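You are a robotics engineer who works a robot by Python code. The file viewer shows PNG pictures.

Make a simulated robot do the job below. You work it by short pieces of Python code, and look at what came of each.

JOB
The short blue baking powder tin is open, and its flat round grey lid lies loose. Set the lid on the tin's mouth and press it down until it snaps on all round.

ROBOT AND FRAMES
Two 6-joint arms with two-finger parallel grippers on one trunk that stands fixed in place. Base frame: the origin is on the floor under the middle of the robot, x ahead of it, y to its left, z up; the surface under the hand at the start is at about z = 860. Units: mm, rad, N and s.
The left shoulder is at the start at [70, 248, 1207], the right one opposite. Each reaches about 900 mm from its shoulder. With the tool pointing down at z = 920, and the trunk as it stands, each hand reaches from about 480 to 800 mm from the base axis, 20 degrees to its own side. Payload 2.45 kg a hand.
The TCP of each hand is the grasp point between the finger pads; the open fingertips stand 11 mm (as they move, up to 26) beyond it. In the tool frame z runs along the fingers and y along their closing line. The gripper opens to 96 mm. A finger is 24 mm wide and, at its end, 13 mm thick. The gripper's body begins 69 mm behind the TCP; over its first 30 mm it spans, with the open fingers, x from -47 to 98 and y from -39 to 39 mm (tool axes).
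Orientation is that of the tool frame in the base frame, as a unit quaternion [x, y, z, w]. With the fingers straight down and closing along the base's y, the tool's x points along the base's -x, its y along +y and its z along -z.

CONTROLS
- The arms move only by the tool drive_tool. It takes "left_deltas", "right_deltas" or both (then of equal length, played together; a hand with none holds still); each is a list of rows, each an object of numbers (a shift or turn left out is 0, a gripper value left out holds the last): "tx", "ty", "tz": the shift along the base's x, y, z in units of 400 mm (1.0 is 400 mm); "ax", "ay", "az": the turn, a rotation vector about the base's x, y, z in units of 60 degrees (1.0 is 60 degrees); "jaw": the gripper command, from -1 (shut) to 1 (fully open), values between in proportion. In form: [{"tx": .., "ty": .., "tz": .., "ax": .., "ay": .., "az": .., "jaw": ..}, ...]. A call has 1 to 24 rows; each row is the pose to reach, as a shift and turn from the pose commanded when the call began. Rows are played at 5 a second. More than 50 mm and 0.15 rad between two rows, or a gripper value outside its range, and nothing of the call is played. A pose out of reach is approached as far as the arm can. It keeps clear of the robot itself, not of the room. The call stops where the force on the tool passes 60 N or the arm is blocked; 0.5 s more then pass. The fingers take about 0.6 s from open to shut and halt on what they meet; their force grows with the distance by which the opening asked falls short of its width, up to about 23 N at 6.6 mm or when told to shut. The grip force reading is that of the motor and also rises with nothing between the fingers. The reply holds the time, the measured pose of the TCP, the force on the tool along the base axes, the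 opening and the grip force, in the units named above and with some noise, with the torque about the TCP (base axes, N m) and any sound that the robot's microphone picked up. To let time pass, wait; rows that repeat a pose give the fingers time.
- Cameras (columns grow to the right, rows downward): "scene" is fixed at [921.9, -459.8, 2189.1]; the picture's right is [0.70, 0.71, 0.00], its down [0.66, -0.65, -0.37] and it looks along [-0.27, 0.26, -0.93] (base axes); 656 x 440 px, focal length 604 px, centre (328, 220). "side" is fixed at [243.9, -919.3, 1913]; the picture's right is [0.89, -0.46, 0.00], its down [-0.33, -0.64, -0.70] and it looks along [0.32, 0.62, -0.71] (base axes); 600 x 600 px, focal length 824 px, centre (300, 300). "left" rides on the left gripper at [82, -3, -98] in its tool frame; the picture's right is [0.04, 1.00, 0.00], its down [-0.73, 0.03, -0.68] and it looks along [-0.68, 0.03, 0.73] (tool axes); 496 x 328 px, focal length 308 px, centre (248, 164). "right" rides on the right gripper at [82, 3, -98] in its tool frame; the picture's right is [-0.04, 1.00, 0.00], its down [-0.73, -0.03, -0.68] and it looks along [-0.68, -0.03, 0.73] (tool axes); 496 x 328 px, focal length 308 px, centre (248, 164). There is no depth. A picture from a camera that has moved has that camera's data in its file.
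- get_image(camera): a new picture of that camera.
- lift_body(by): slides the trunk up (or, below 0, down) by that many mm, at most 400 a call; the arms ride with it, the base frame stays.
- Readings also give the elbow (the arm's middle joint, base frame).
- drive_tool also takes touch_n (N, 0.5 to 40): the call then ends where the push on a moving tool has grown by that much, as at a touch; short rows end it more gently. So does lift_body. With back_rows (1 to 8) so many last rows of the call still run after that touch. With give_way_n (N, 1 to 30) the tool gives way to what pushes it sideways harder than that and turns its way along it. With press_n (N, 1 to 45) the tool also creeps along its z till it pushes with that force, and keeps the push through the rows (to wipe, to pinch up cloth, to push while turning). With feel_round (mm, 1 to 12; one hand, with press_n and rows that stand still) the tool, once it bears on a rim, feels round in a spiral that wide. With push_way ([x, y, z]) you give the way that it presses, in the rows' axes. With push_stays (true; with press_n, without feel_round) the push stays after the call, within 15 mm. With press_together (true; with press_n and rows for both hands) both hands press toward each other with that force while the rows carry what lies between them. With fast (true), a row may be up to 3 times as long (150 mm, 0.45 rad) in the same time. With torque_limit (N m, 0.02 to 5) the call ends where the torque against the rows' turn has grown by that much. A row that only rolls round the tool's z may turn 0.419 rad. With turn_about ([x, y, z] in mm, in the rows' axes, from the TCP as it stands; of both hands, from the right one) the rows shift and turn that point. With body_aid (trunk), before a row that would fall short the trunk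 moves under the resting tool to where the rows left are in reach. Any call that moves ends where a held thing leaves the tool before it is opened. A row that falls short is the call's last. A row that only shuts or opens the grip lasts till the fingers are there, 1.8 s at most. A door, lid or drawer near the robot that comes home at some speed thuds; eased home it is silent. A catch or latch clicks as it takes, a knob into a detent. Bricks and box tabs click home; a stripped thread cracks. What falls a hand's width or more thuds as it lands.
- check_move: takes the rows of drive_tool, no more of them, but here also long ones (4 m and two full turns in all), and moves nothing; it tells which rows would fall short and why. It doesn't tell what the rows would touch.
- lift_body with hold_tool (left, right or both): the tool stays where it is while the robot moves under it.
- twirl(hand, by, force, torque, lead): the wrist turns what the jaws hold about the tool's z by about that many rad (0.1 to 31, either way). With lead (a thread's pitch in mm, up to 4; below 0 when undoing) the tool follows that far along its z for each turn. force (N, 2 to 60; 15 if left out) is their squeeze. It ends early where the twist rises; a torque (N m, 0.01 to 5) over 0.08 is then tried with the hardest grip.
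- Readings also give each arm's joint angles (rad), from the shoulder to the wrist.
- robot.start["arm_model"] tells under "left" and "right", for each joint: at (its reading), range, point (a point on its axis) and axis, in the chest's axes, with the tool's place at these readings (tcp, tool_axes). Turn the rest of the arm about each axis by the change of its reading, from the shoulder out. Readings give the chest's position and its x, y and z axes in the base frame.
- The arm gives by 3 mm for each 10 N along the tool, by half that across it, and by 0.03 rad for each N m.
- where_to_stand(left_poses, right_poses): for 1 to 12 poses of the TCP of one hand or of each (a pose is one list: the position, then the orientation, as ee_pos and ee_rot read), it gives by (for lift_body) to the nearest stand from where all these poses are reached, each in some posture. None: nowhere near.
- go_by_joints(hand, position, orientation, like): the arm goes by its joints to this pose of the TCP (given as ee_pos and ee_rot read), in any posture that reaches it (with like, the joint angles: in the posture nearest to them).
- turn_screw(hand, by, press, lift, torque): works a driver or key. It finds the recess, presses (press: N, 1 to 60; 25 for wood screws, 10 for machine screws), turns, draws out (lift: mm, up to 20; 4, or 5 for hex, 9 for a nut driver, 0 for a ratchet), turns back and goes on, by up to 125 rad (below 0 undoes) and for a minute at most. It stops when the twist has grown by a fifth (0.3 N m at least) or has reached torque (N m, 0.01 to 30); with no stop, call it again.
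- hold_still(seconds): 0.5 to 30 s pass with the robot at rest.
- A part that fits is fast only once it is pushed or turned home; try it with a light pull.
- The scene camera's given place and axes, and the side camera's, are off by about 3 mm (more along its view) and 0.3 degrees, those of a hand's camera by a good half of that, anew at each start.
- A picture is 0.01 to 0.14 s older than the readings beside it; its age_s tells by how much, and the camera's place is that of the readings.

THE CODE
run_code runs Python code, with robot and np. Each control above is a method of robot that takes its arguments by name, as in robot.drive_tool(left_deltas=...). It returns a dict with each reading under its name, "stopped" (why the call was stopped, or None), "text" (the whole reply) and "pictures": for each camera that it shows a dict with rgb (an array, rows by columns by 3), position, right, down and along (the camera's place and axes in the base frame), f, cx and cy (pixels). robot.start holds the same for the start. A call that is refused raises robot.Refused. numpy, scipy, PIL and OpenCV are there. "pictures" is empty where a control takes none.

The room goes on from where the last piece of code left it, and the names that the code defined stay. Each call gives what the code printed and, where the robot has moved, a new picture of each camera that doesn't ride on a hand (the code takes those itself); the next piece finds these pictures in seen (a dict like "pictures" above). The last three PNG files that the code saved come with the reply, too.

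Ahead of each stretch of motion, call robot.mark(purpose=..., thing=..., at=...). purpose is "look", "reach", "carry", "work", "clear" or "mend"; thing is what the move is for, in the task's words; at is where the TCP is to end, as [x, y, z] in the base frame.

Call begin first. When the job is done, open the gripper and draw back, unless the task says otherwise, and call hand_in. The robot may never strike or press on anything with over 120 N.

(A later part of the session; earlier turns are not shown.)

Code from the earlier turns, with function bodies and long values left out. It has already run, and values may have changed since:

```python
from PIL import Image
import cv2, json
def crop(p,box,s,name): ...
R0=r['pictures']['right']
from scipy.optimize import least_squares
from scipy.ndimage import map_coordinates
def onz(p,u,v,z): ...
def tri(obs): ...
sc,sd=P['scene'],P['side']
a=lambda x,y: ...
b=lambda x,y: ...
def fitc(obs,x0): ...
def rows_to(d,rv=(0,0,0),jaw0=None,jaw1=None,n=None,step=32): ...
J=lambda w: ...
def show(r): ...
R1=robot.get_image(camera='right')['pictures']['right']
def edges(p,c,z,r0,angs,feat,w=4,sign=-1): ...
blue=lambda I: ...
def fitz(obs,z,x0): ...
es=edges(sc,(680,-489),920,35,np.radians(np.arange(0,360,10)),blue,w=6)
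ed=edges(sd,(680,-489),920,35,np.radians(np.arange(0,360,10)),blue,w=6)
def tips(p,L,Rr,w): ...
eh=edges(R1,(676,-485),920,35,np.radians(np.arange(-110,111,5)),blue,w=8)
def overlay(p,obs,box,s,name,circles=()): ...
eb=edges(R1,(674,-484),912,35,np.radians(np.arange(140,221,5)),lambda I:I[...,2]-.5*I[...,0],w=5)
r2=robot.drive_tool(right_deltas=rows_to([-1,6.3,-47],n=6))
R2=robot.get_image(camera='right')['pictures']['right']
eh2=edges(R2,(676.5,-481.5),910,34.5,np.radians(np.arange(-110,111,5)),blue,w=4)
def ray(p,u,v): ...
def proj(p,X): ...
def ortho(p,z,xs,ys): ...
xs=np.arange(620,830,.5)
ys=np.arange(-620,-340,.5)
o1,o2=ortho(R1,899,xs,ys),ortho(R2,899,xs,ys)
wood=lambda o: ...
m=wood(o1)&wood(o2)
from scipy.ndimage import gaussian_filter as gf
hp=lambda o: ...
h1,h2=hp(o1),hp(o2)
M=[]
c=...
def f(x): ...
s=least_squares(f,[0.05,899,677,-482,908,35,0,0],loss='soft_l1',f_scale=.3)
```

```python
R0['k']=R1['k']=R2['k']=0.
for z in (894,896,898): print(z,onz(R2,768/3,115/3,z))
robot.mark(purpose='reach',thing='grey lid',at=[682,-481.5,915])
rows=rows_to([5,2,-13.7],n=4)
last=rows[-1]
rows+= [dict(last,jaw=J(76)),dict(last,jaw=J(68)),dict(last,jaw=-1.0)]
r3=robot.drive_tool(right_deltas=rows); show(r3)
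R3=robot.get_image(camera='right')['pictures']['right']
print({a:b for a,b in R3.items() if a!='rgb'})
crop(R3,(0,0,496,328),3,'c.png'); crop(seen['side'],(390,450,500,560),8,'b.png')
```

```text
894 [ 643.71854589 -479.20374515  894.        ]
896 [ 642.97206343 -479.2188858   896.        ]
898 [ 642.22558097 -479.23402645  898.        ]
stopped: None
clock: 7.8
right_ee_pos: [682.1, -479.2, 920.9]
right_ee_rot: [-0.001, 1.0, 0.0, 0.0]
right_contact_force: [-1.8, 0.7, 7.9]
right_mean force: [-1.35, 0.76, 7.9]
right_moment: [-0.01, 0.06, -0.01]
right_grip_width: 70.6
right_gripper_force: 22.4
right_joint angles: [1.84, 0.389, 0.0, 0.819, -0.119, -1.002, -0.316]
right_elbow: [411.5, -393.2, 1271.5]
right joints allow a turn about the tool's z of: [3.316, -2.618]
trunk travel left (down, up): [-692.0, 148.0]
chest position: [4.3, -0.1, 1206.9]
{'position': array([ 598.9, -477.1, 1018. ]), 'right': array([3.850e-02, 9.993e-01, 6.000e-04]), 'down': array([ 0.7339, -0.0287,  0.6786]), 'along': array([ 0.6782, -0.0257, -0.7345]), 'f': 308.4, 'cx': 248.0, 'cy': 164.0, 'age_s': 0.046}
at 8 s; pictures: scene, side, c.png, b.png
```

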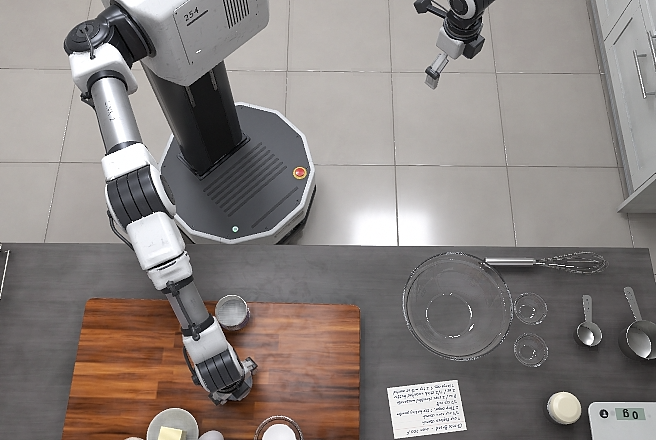

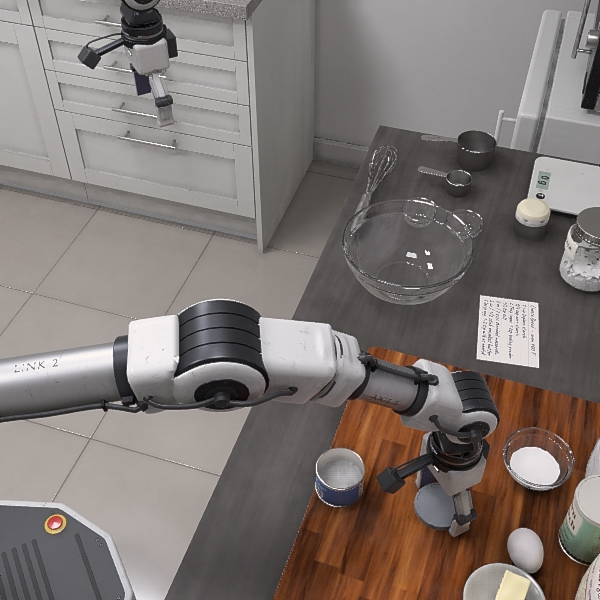

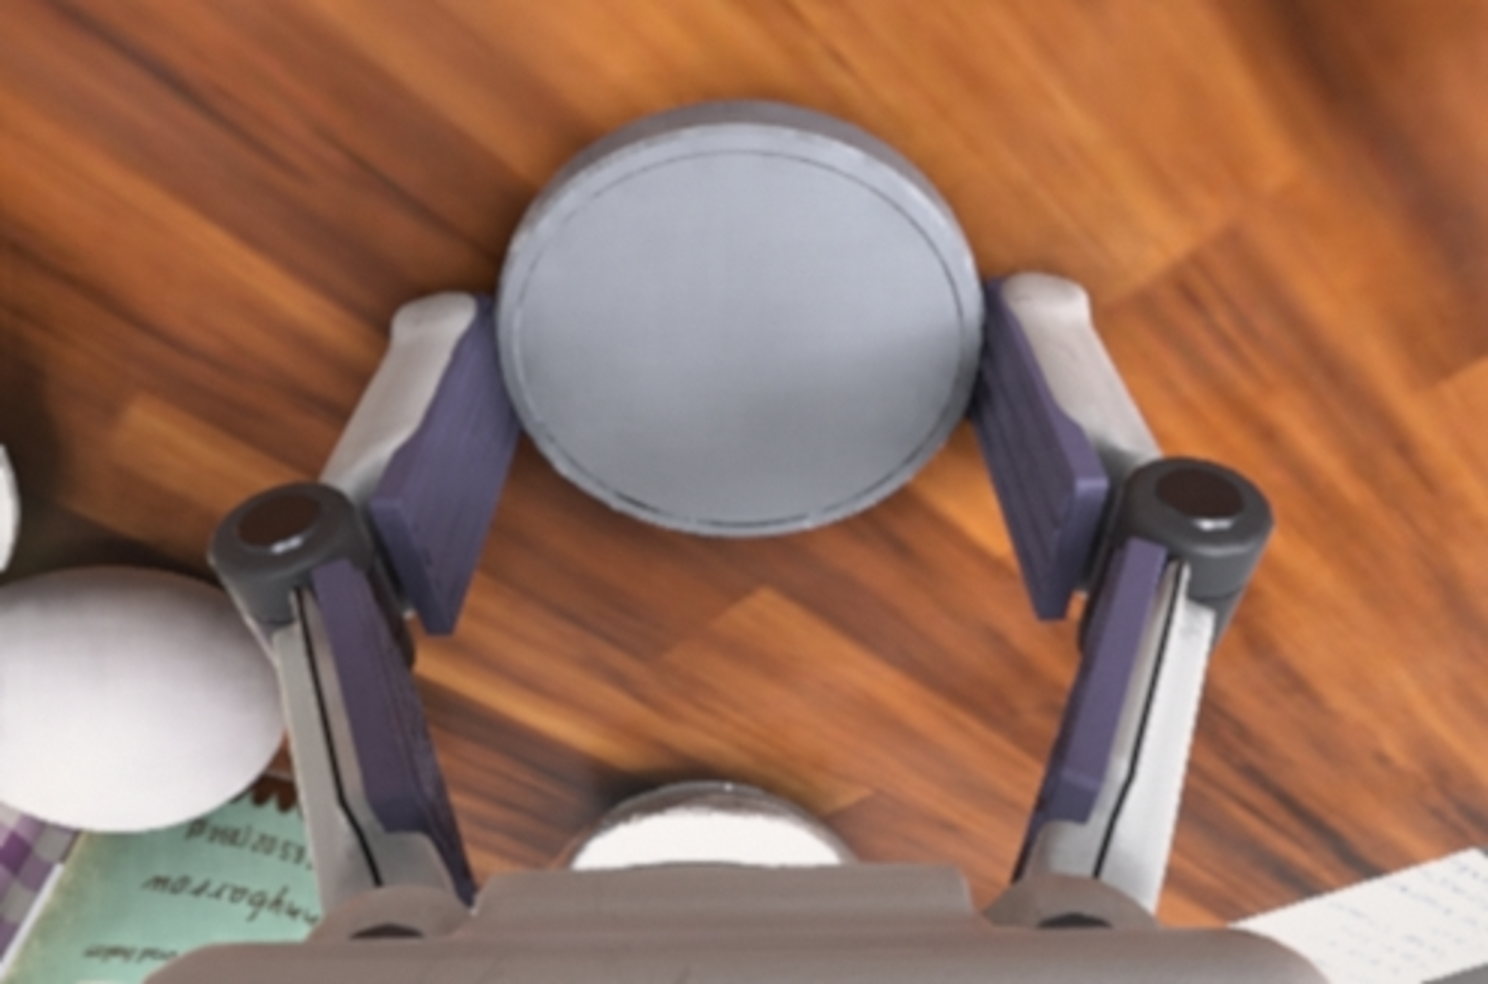

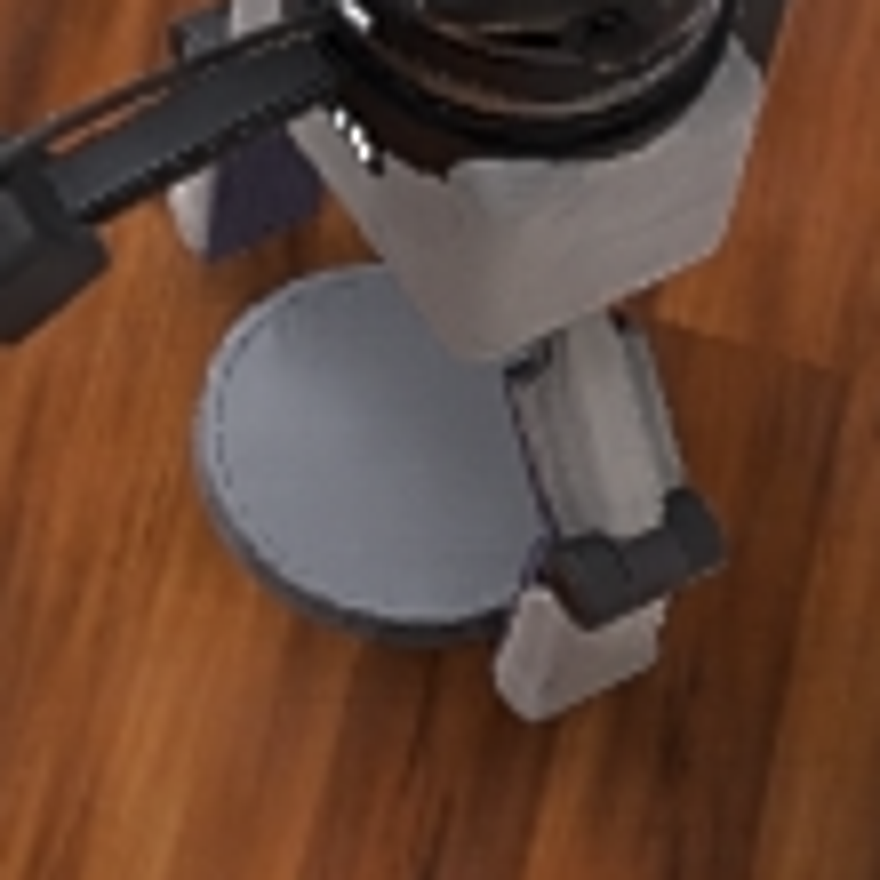

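```python
def bez(ctrl,n):
    from math import comb
    C=np.array(ctrl,float);m=len(C)-1;out=[]
    for i in range(1,n+1):
        t=i/n;s=t*t*(3-2*t)
        d=sum(comb(m,k)*s**k*(1-s)**(m-k)*C[k] for k in range(m+1))
        out.append(dict(zip(('tx','ty','tz'),map(float,d/400))))
    return out
rows=bez([[0,0,0],[0,0,90],[-10,8,100],[-108.5,91,88]],14)
print(np.round([[r['tx']*400,r['ty']*400,r['tz']*400] for r in rows]))
robot.mark(purpose='carry',thing='grey lid',at=[574,-390,968])
r4=robot.drive_tool(right_deltas=rows); show(r4)
R4=robot.get_image(camera='right')['pictures']['right']
S4=robot.get_image(camera='side')['pictures']['side']
print({a:b for a,b in R4.items() if a!='rgb'})
crop(R4,(0,0,496,328),3,'c.png'); crop(S4,(285,405,395,515),8,'b.png')
```

```text
[[  -0.    0.    4.]
 [  -0.    0.   14.]
 [  -1.    0.   29.]
 [  -2.    1.   45.]
 [  -4.    4.   60.]
 [  -9.    8.   73.]
 [ -17.   14.   82.]
 [ -29.   24.   88.]
 [ -43.   36.   91.]
 [ -60.   50.   92.]
 [ -77.   65.   91.]
 [ -93.   78.   90.]
 [-104.   87.   89.]
 [-108.   91.   88.]]
stopped: None
clock: 11.8
right_ee_pos: [572.6, -389.2, 1005.3]
right_ee_rot: [-0.002, 1.0, 0.001, 0.0]
right_contact_force: [0.1, 0.3, -0.7]
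right_moment: [-0.05, -0.01, 0.02]
right_grip_width: 70.6
right_gripper_force: 22.5
right_joint angles: [2.347, 0.368, 0.0, 1.635, -0.394, -0.712, 0.033]
right_elbow: [342.8, -382.6, 1430.5]
right joints allow a turn about the tool's z of: [2.967, -2.967]
trunk travel left (down, up): [-692.0, 148.0]
chest position: [5.5, -0.5, 1207.8]
{'position': array([ 491.2, -386.4, 1102.7]), 'right': array([0.0386, 0.9993, 0.0028]), 'down': array([ 0.7341, -0.0302,  0.6784]), 'along': array([ 0.6779, -0.0242, -0.7347]), 'f': 308.4, 'cx': 248.0, 'cy': 164.0, 'age_s': 0.02}
at 12 s; pictures: scene, side, c.png, b.png
```

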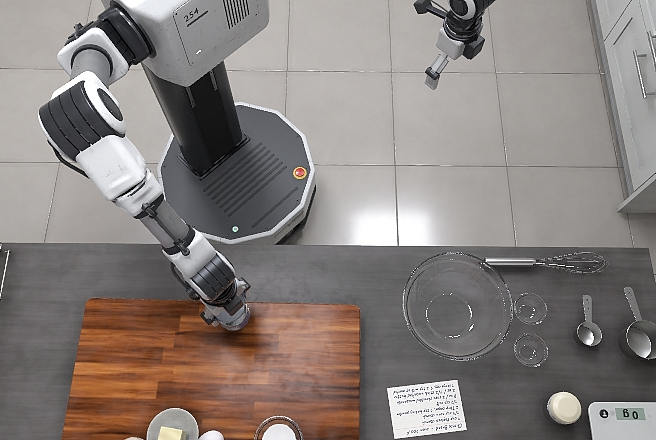

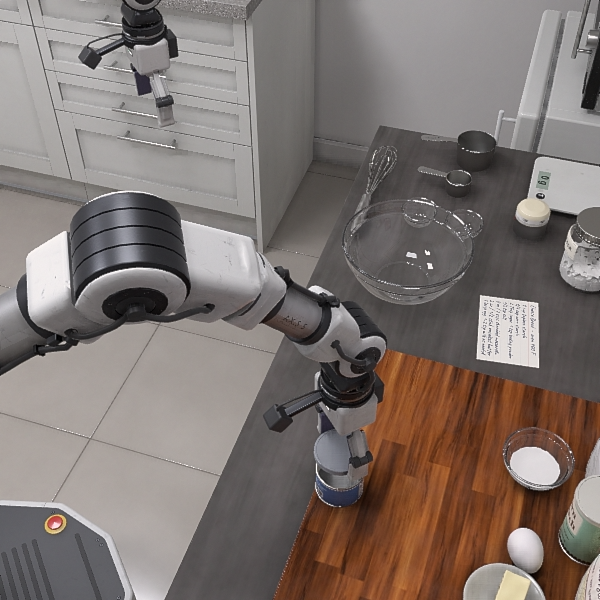

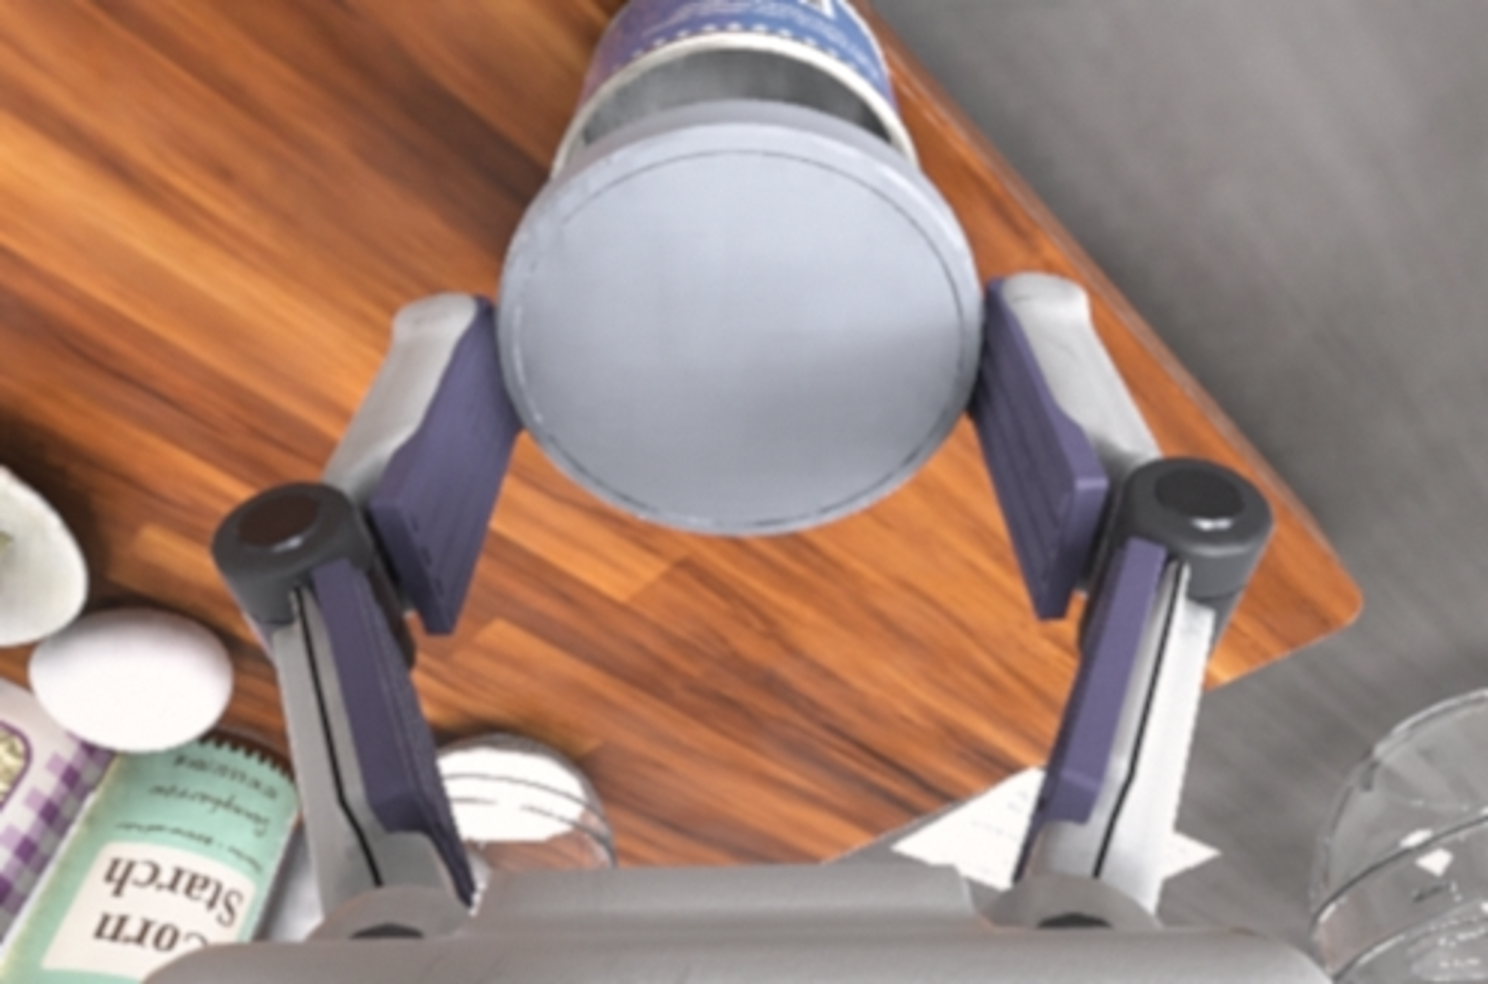

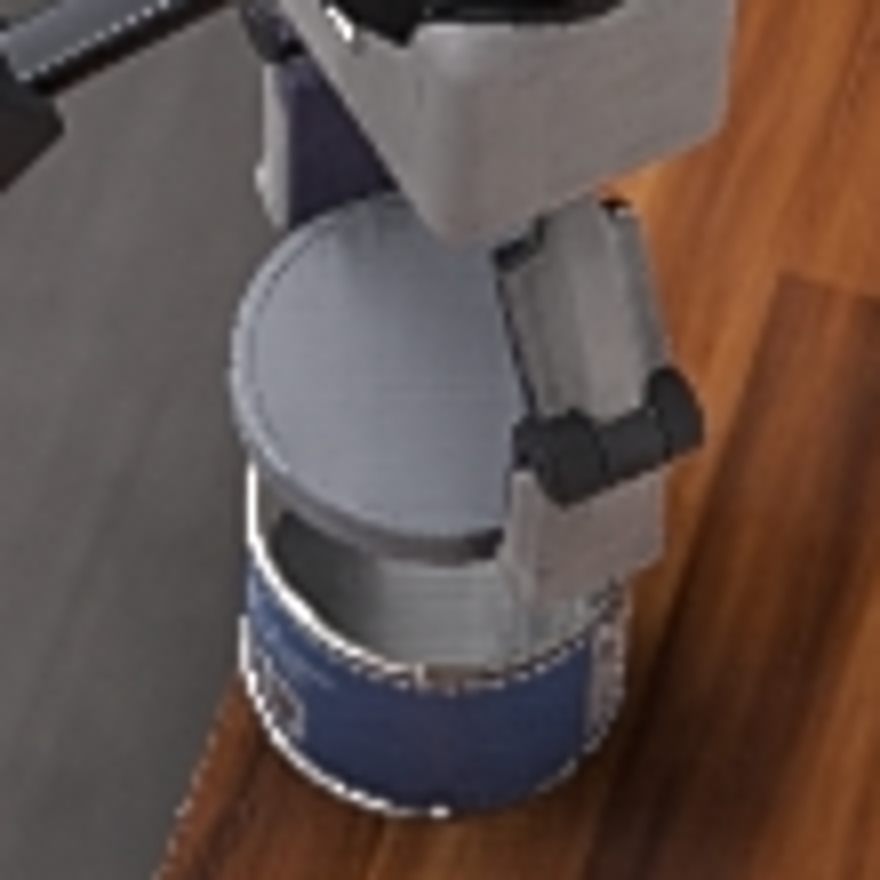

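```python
green=lambda I:I[...,1]
el=edges(R4,(572,-389.5),993,33.5,np.radians(np.arange(-65,66,5)),blue,w=4)
# groove on the lid
def valley(p,c,z,r0,angs,w=1.8):
    F=p['rgb'].astype(float).sum(-1); out=[]
    for t in angs:
        rr=np.linspace(r0-w-1,r0+w+1,113)
        X=np.stack([c[0]+rr*np.cos(t),c[1]+rr*np.sin(t),np.full_like(rr,z)],1)
        uv=proj(p,X); v=map_coordinates(F,[uv[:,1]-.5,uv[:,0]-.5],order=3)
        g=np.minimum(v[:-32],v[32:])-v[16:-16]; i=np.argmax(g)+16; out.append((p,*uv[i]))
    return out
eg=valley(R4,(569.8,-389.9),993,30.4,np.radians(np.arange(0,360,8)))
for z in (989,991,993,995): print('lid',z,fitz(el,z,[572,-389,35]),fitz(eg,z,[572,-389,35]))
et=edges(R4,(572,-390),947,33,np.radians(np.arange(104,257,4)),green,w=3.5)
ei=edges(R4,(572,-390),947,30.5,np.radians(np.arange(120,241,4)),green,w=3.5,sign=1)
for z in (941,943,945,947,949,951): print('tin',z,fitz(et,z,[572,-389,35]),fitz(ei,z,[572,-389,35]))
overlay(R4,el+et+ei+eg,(155,0,340,190),6,'c.png')
# fixed cameras
ets=edges(sd,(577.5,-391),948,33.5,np.radians(np.arange(-20,150,8)),blue,w=5)
etc=edges(sc,(571.5,-399),948,33.5,np.radians(np.arange(70,270,8)),green,w=5)
for z in (944,946,948,950,952): print('tin',z,fitz(ets,z,[572,-389,35]),fitz(etc,z,[572,-389,35]))
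print('lid0',fitz(ed,908,[680,-489,35]),fitz(es,908,[680,-489,35]))
els=edges(S4,(577,-390),992.5,34.5,np.radians(np.r_[np.arange(75,165,8),np.arange(190,252,8)]),blue,w=5)
print('lid now',fitz(els,992.5,[572,-389,35]))
overlay(S4,els+ets,(300,415,380,515),10,'b.png')
overlay(sd,ets,(300,435,380,515),10,'a.png')
```

```text
lid 989 (array([ 570.85, -389.83,   35.94]), 0.17) (array([ 571.85, -389.61,   31.97]), 1.18)
lid 991 (array([ 569.45, -389.77,   35.31]), 0.17) (array([ 570.44, -389.55,   31.41]), 1.16)
lid 993 (array([ 568.05, -389.71,   34.68]), 0.16) (array([ 569.02, -389.5 ,   30.85]), 1.14)
lid 995 (array([ 566.65, -389.65,   34.04]), 0.16) (array([ 567.6 , -389.44,   30.29]), 1.12)
tin 941 (array([ 574.3 , -390.51,   35.77]), 0.42) (array([ 574.54, -390.82,   33.74]), 0.19)
tin 943 (array([ 573.28, -390.46,   35.33]), 0.41) (array([ 573.51, -390.77,   33.32]), 0.19)
tin 945 (array([ 572.25, -390.41,   34.89]), 0.41) (array([ 572.48, -390.71,   32.91]), 0.19)
tin 947 (array([ 571.23, -390.35,   34.45]), 0.4) (array([ 571.45, -390.66,   32.49]), 0.18)
tin 949 (array([ 570.2 , -390.3 ,   34.01]), 0.4) (array([ 570.42, -390.6 ,   32.07]), 0.18)
tin 951 (array([ 569.18, -390.25,   33.57]), 0.39) (array([ 569.39, -390.55,   31.66]), 0.18)
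tin 944 (array([ 578.15, -387.02,   33.35]), 0.33) (array([ 569.44, -397.57,   33.83]), 0.31)
tin 946 (array([ 577.46, -388.12,   33.28]), 0.33) (array([ 570.  , -397.67,   33.77]), 0.31)
tin 948 (array([ 576.77, -389.21,   33.21]), 0.33) (array([ 570.57, -397.77,   33.72]), 0.31)
tin 950 (array([ 576.08, -390.31,   33.14]), 0.33) (array([ 571.14, -397.87,   33.66]), 0.31)
tin 952 (array([ 575.39, -391.41,   33.08]), 0.33) (array([ 571.7 , -397.97,   33.61]), 0.31)
lid0 (array([ 684.37, -481.5 ,   34.7 ]), 0.3) (array([ 678.29, -490.12,   34.44]), 0.29)
lid now (array([ 574.79, -388.51,   34.2 ]), 0.95)
at 12 s; pictures: c.png, b.png, a.png
```

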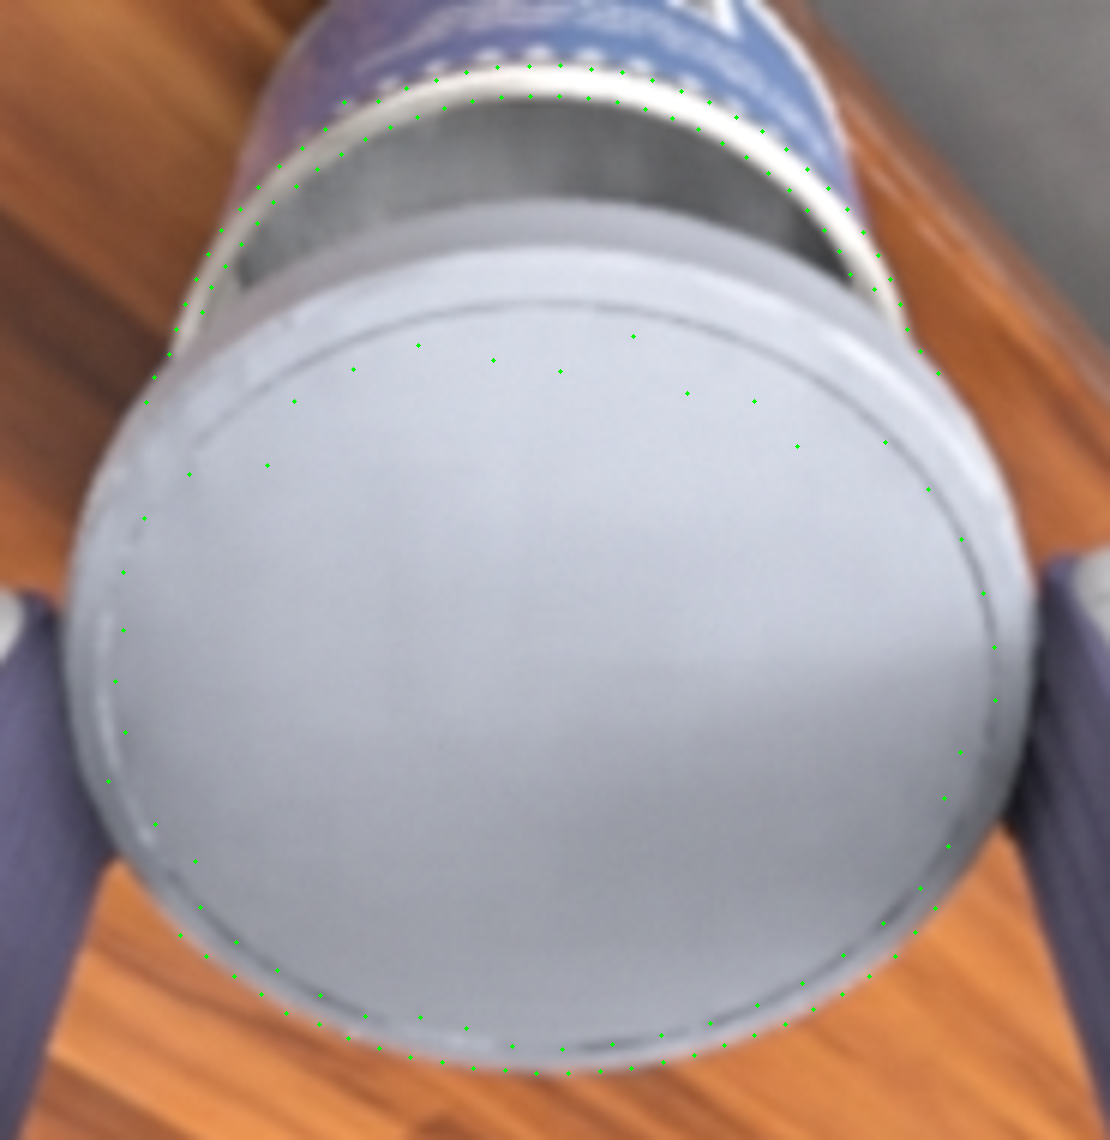

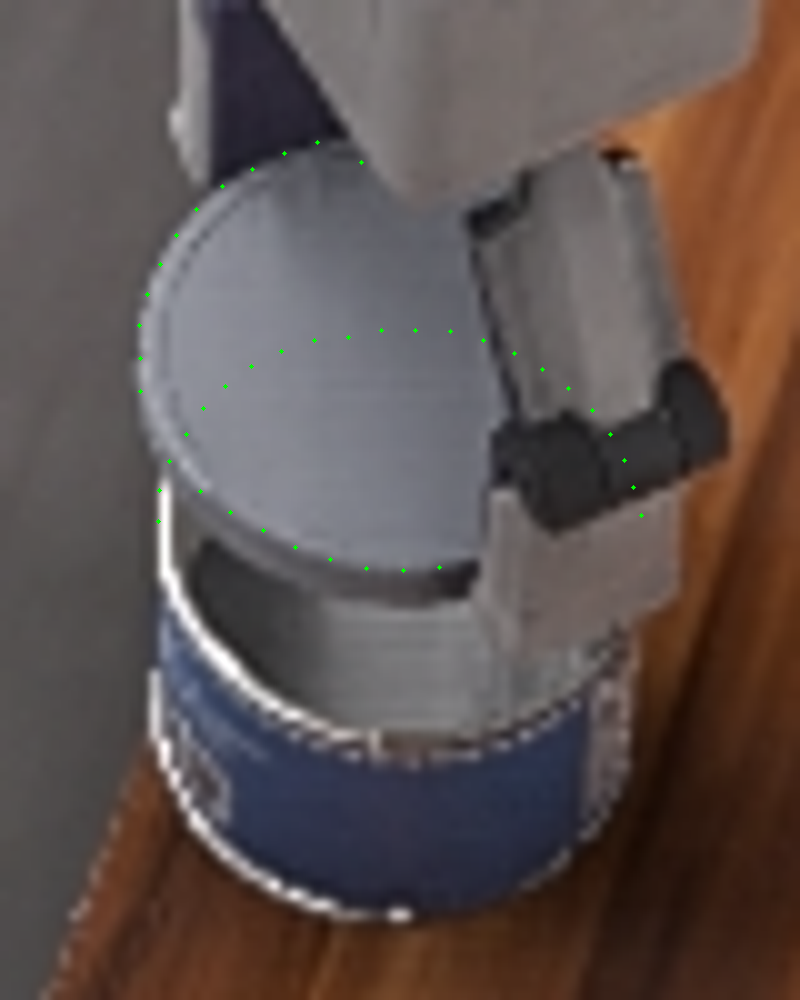

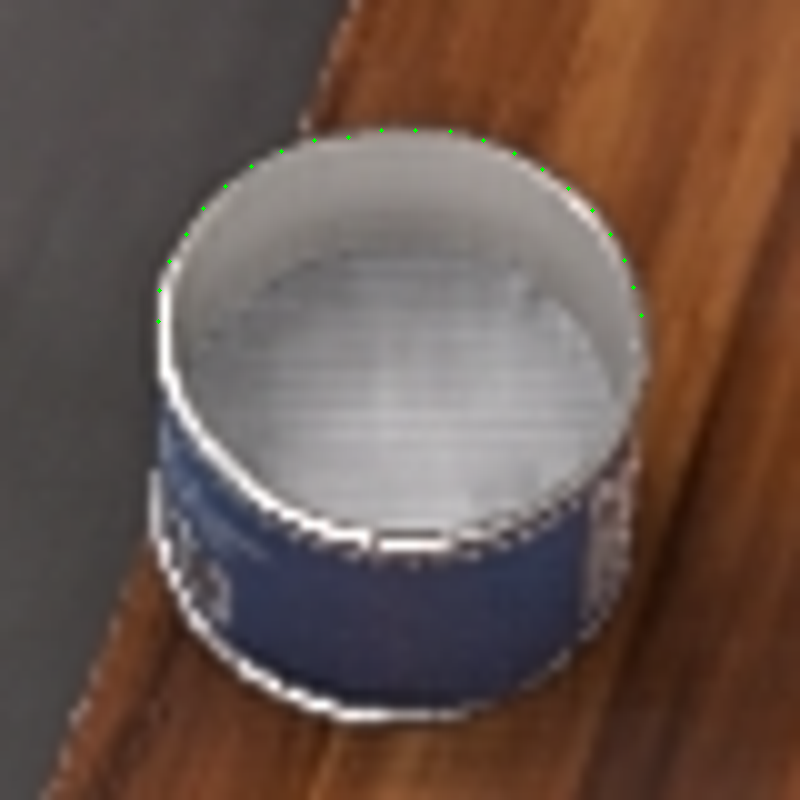

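```python
robot.mark(purpose='carry',thing='grey lid',at=[574.5,-390,968])
r5=robot.drive_tool(right_deltas=rows_to([1.6,-0.6,-32],n=5)); show(r5)
R5=robot.get_image(camera='right')['pictures']['right']
S5=robot.get_image(camera='side')['pictures']['side']
print({a:b for a,b in R5.items() if a!='rgb'})
dp=R5['position']-R4['position']
el5=edges(R5,(569.4+dp[0],-389.8+dp[1]),991+dp[2],35.3,np.radians(np.arange(-65,66,5)),blue,w=3)
print('lid',fitz(el5,991+dp[2],[572,-389,35]))
els5=edges(S5,(576.5,-389),992.5+dp[2],34.5,np.radians(np.r_[np.arange(83,165,8),np.arange(190,252,8)]),blue,w=4)
print('lid side',fitz(els5,992.5+dp[2],[572,-389,35]))
overlay(R5,el5,(155,0,340,190),6,'c.png',circles=[(571,-390.5,901,33.8)]); crop(S5,(285,415,395,525),8,'b.png')
```

```text
stopped: None
clock: 13.4
right_ee_pos: [574.6, -389.7, 971.5]
right_ee_rot: [-0.002, 1.0, 0.001, 0.0]
right_contact_force: [0.7, 0.3, 0.2]
right_moment: [-0.01, -0.01, 0.01]
right_grip_width: 70.6
right_gripper_force: 22.3
right_joint angles: [2.272, 0.37, 0.0, 1.621, -0.391, -0.651, 0.026]
right_elbow: [359.3, -386.5, 1410.0]
right joints allow a turn about the tool's z of: [2.967, -2.967]
trunk travel left (down, up): [-692.0, 148.0]
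chest position: [5.5, -0.5, 1207.8]
{'position': array([ 493.6, -388. , 1068.8]), 'right': array([0.0383, 0.9993, 0.0018]), 'down': array([ 0.734 , -0.0294,  0.6786]), 'along': array([ 0.6782, -0.0246, -0.7345]), 'f': 308.4, 'cx': 248.0, 'cy': 164.0, 'age_s': 0.04}
lid (array([ 571.84, -391.46,   35.36]), 0.26)
lid side (array([ 577.46, -391.03,   34.67]), 1.04)
at 13 s; pictures: scene, side, c.png, b.png
```

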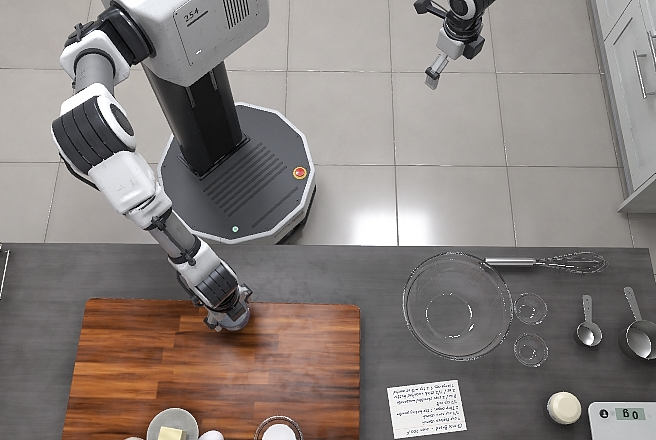

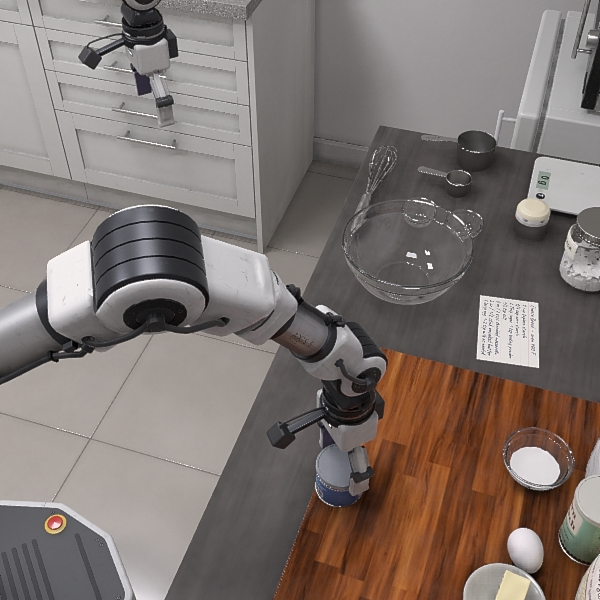

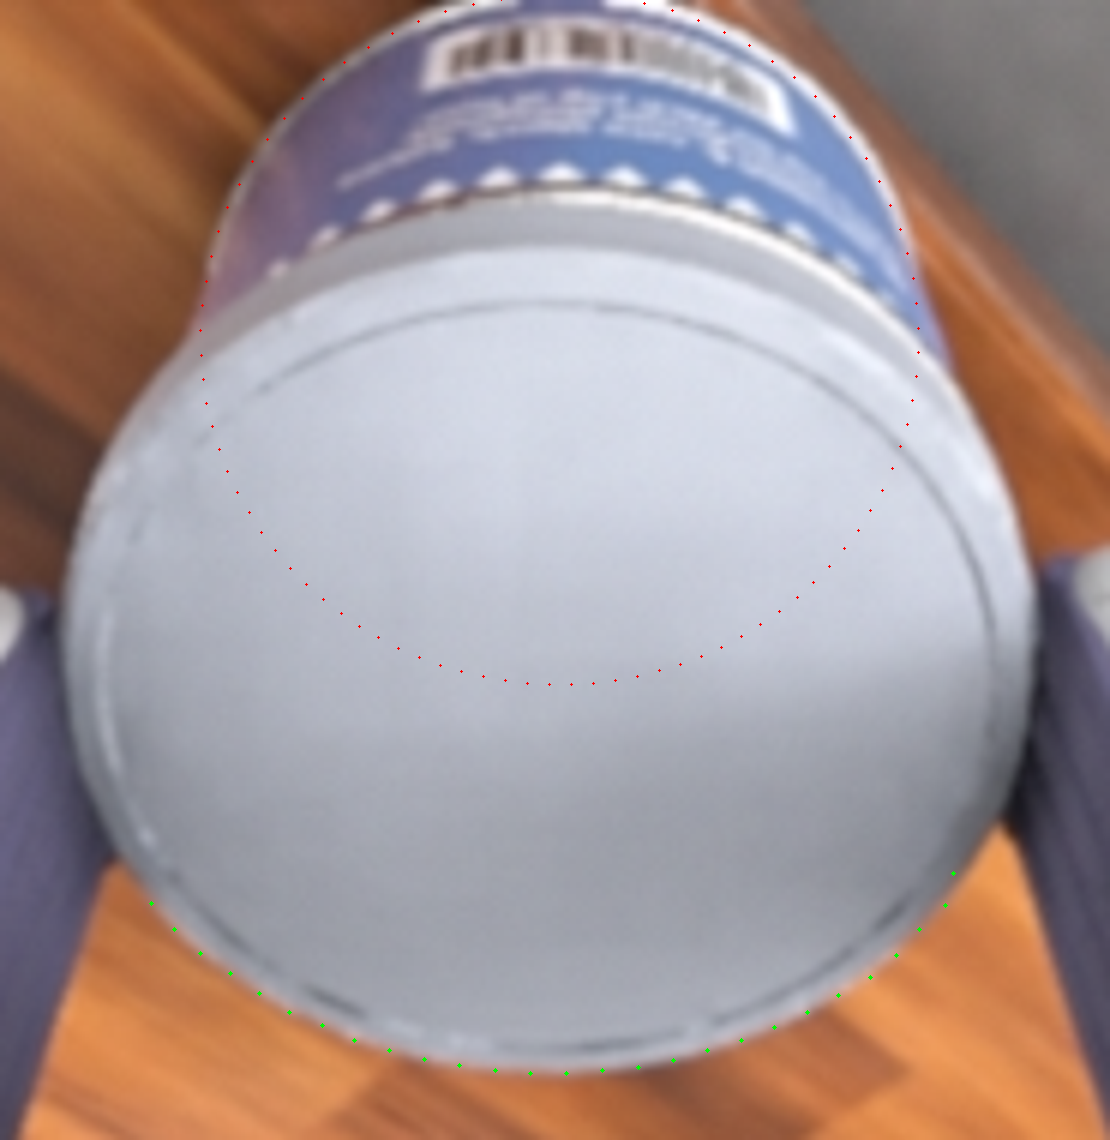

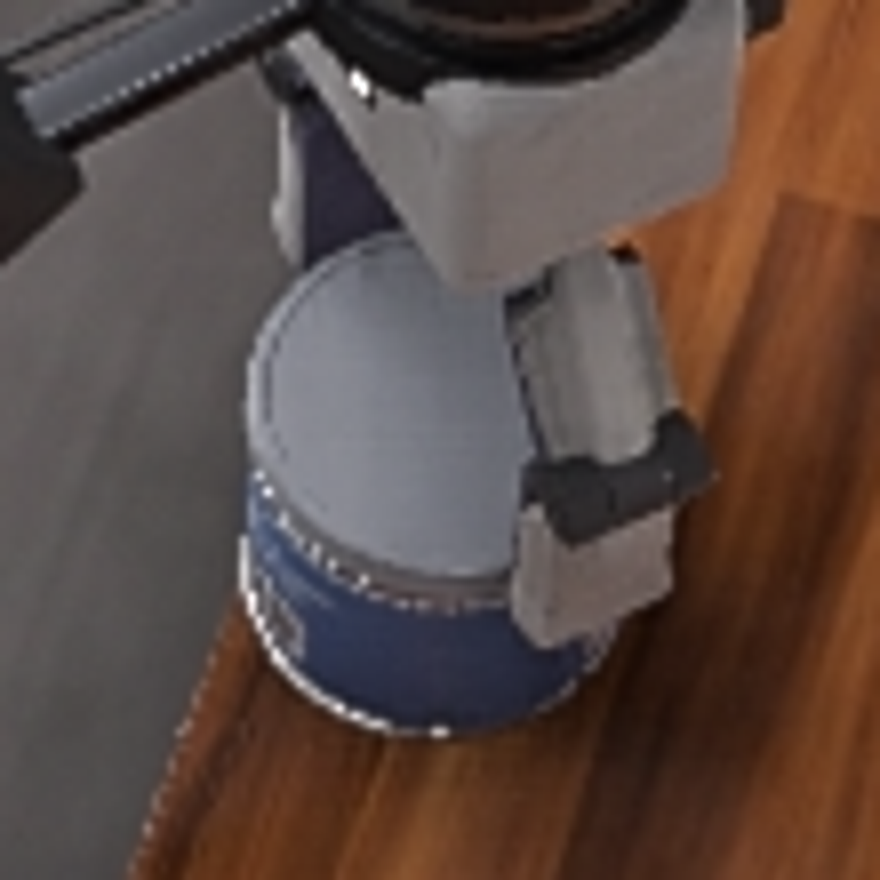

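```python
robot.mark(purpose='carry',thing='grey lid',at=[574,-389.5,965])
rows=[dict(tx=-0.7/400,ty=0.9/400,tz=-d/400) for d in (0.7,2,4,6,8,10,12)]
r6=robot.drive_tool(right_deltas=rows,touch_n=4); show(r6)
R6=robot.get_image(camera='right')['pictures']['right']
S6=robot.get_image(camera='side')['pictures']['side']
print(R6['position'])
overlay(R6,el,(155,0,340,190),6,'c.png',circles=[(571,-390.5,901,33.8)]); crop(S6,(285,415,395,525),8,'b.png')
```

```text
stopped: stopped in row 7 (right hand): the force on the tool changed by as much as was asked; the commanded pose now lies on the row's line, as far along as the tool got
clock: 15.4
right_ee_pos: [574.1, -389.1, 963.1]
right_ee_rot: [-0.002, 1.0, 0.001, 0.0]
right_contact_force: [0.0, -0.1, 0.3]
right_moment: [-0.04, -0.04, 0.0]
right_grip_width: 70.6
right_gripper_force: 22.3
right_joint angles: [2.258, 0.368, 0.0, 1.62, -0.391, -0.637, 0.026]
right_elbow: [360.4, -385.3, 1403.5]
right joints allow a turn about the tool's z of: [2.967, -2.967]
trunk travel left (down, up): [-692.0, 148.0]
chest position: [5.4, -0.4, 1207.8]
stopped in row 7 (right hand): the force on the tool changed by as much as was asked; the commanded pose now lies on the row's line, as far along as the tool got
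[ 493.2 -387.2 1061.5]
at 15 s; pictures: scene, side, c.png, b.png
```

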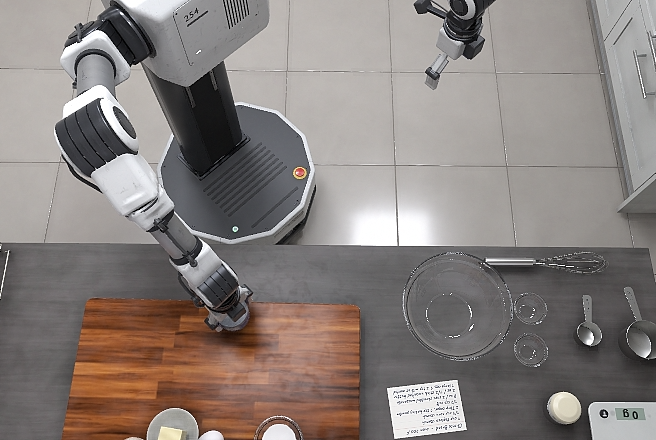

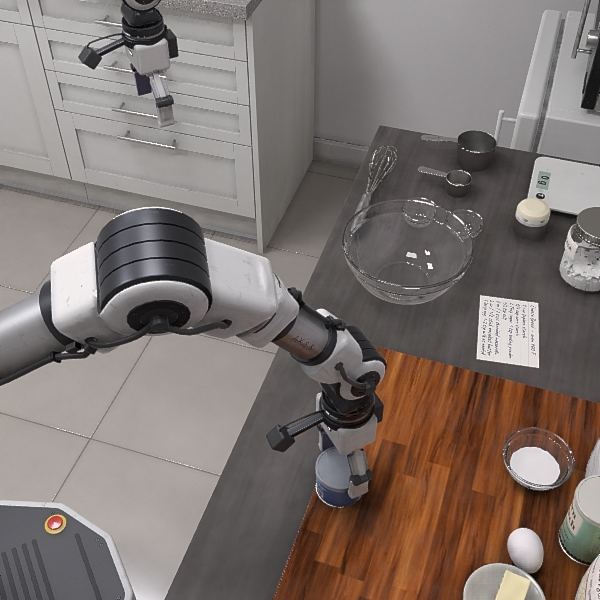

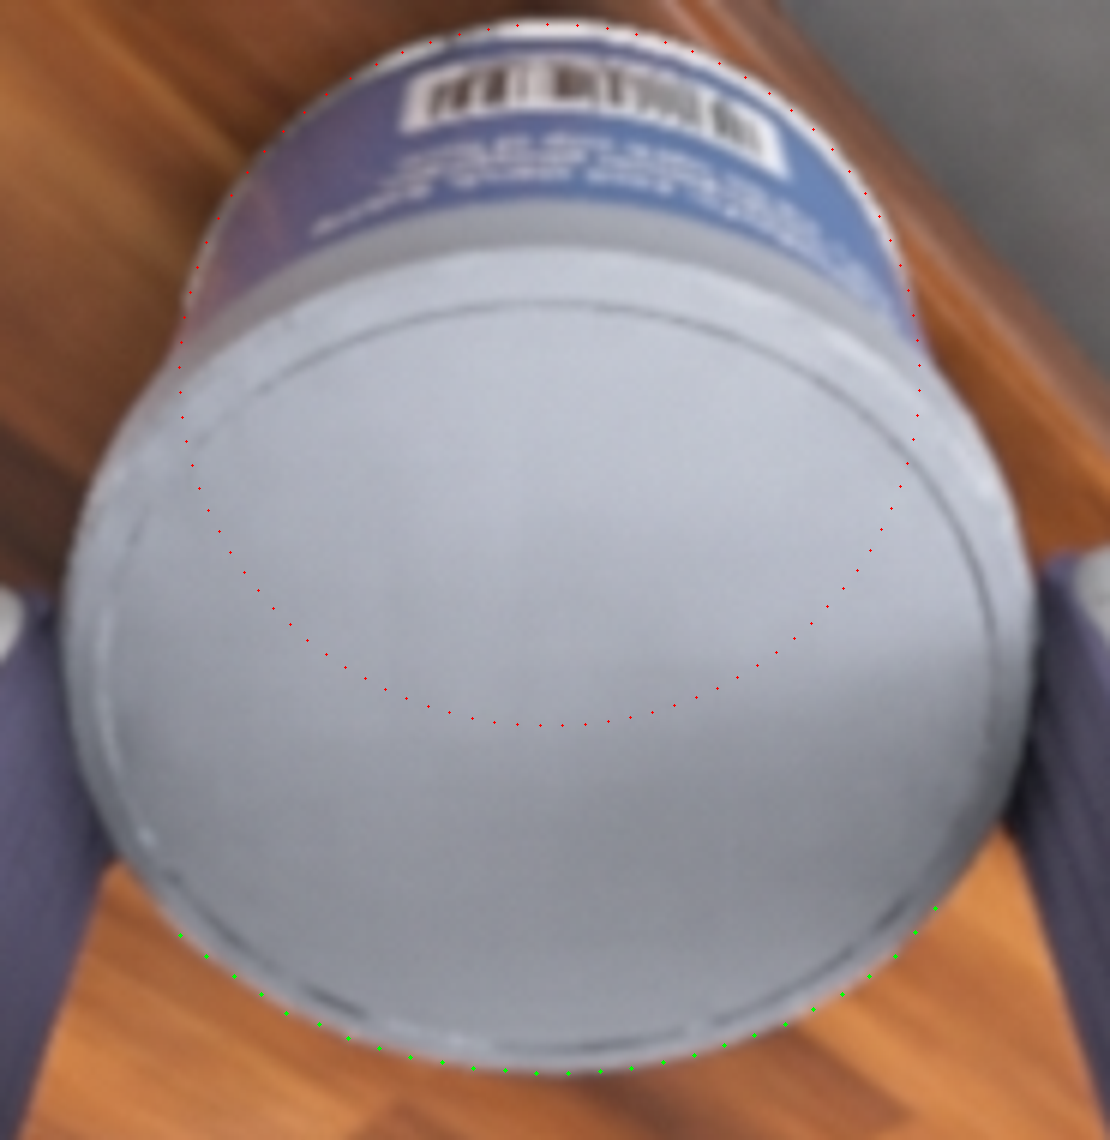

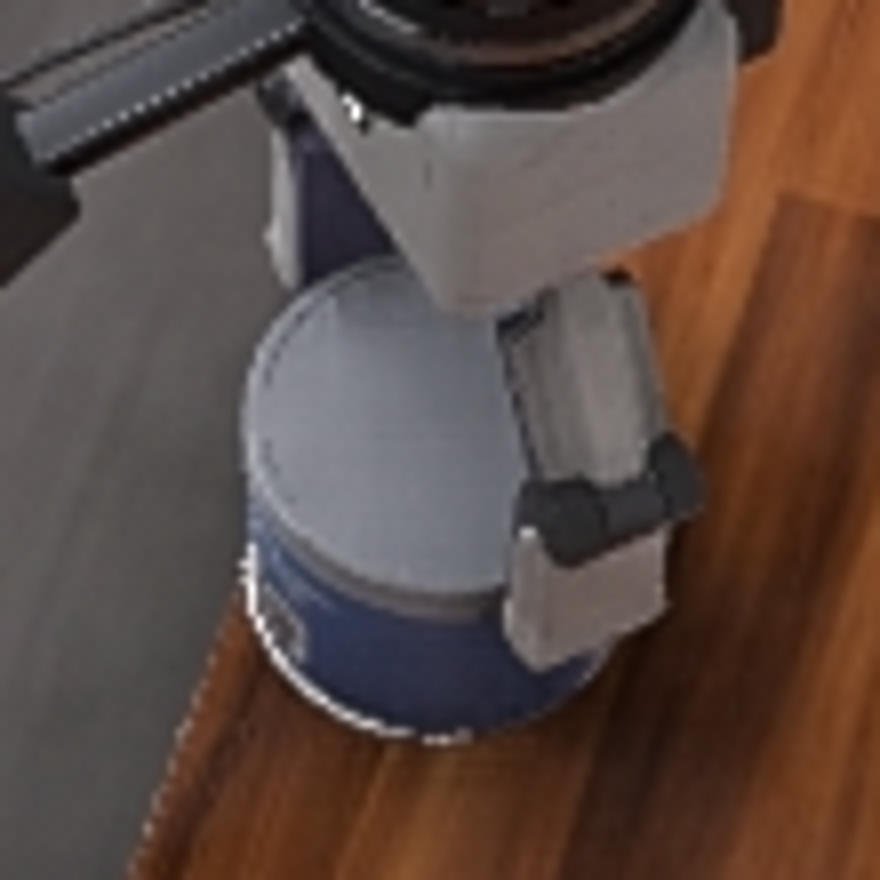

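```python
robot.mark(purpose='work',thing='grey lid',at=[574,-389.5,960])
rows=[dict(tz=-d/400) for d in (1.5,3,4.5,6,7.5,9,10.5,12,12,12)]
r7=robot.drive_tool(right_deltas=rows,touch_n=36); show(r7)
R7=robot.get_image(camera='right')['pictures']['right']
S7=robot.get_image(camera='side')['pictures']['side']
print(R7['position'])
overlay(R7,el,(155,0,340,190),6,'c.png',circles=[(571,-390.5,901,33.8)]); crop(S7,(285,415,395,525),8,'b.png')
```

```text
stopped: None
clock: 17.5
right_ee_pos: [574.5, -388.8, 957.5]
right_ee_rot: [-0.001, 1.0, -0.001, 0.002]
right_contact_force: [0.1, -1.3, 16.2]
right_mean force: [0.43, -2.21, 16.61]
right_moment: [-0.08, 0.08, 0.0]
right_grip_width: 70.6
right_gripper_force: 22.2
right_joint angles: [2.241, 0.367, 0.0, 1.614, -0.389, -0.625, 0.026]
right_elbow: [363.4, -384.2, 1401.0]
right joints allow a turn about the tool's z of: [2.967, -2.967]
trunk travel left (down, up): [-692.0, 148.0]
chest position: [3.0, 0.5, 1206.8]
heard: snap
[ 491.8 -386.5 1055.1]
at 18 s; pictures: scene, side, c.png, b.png
```

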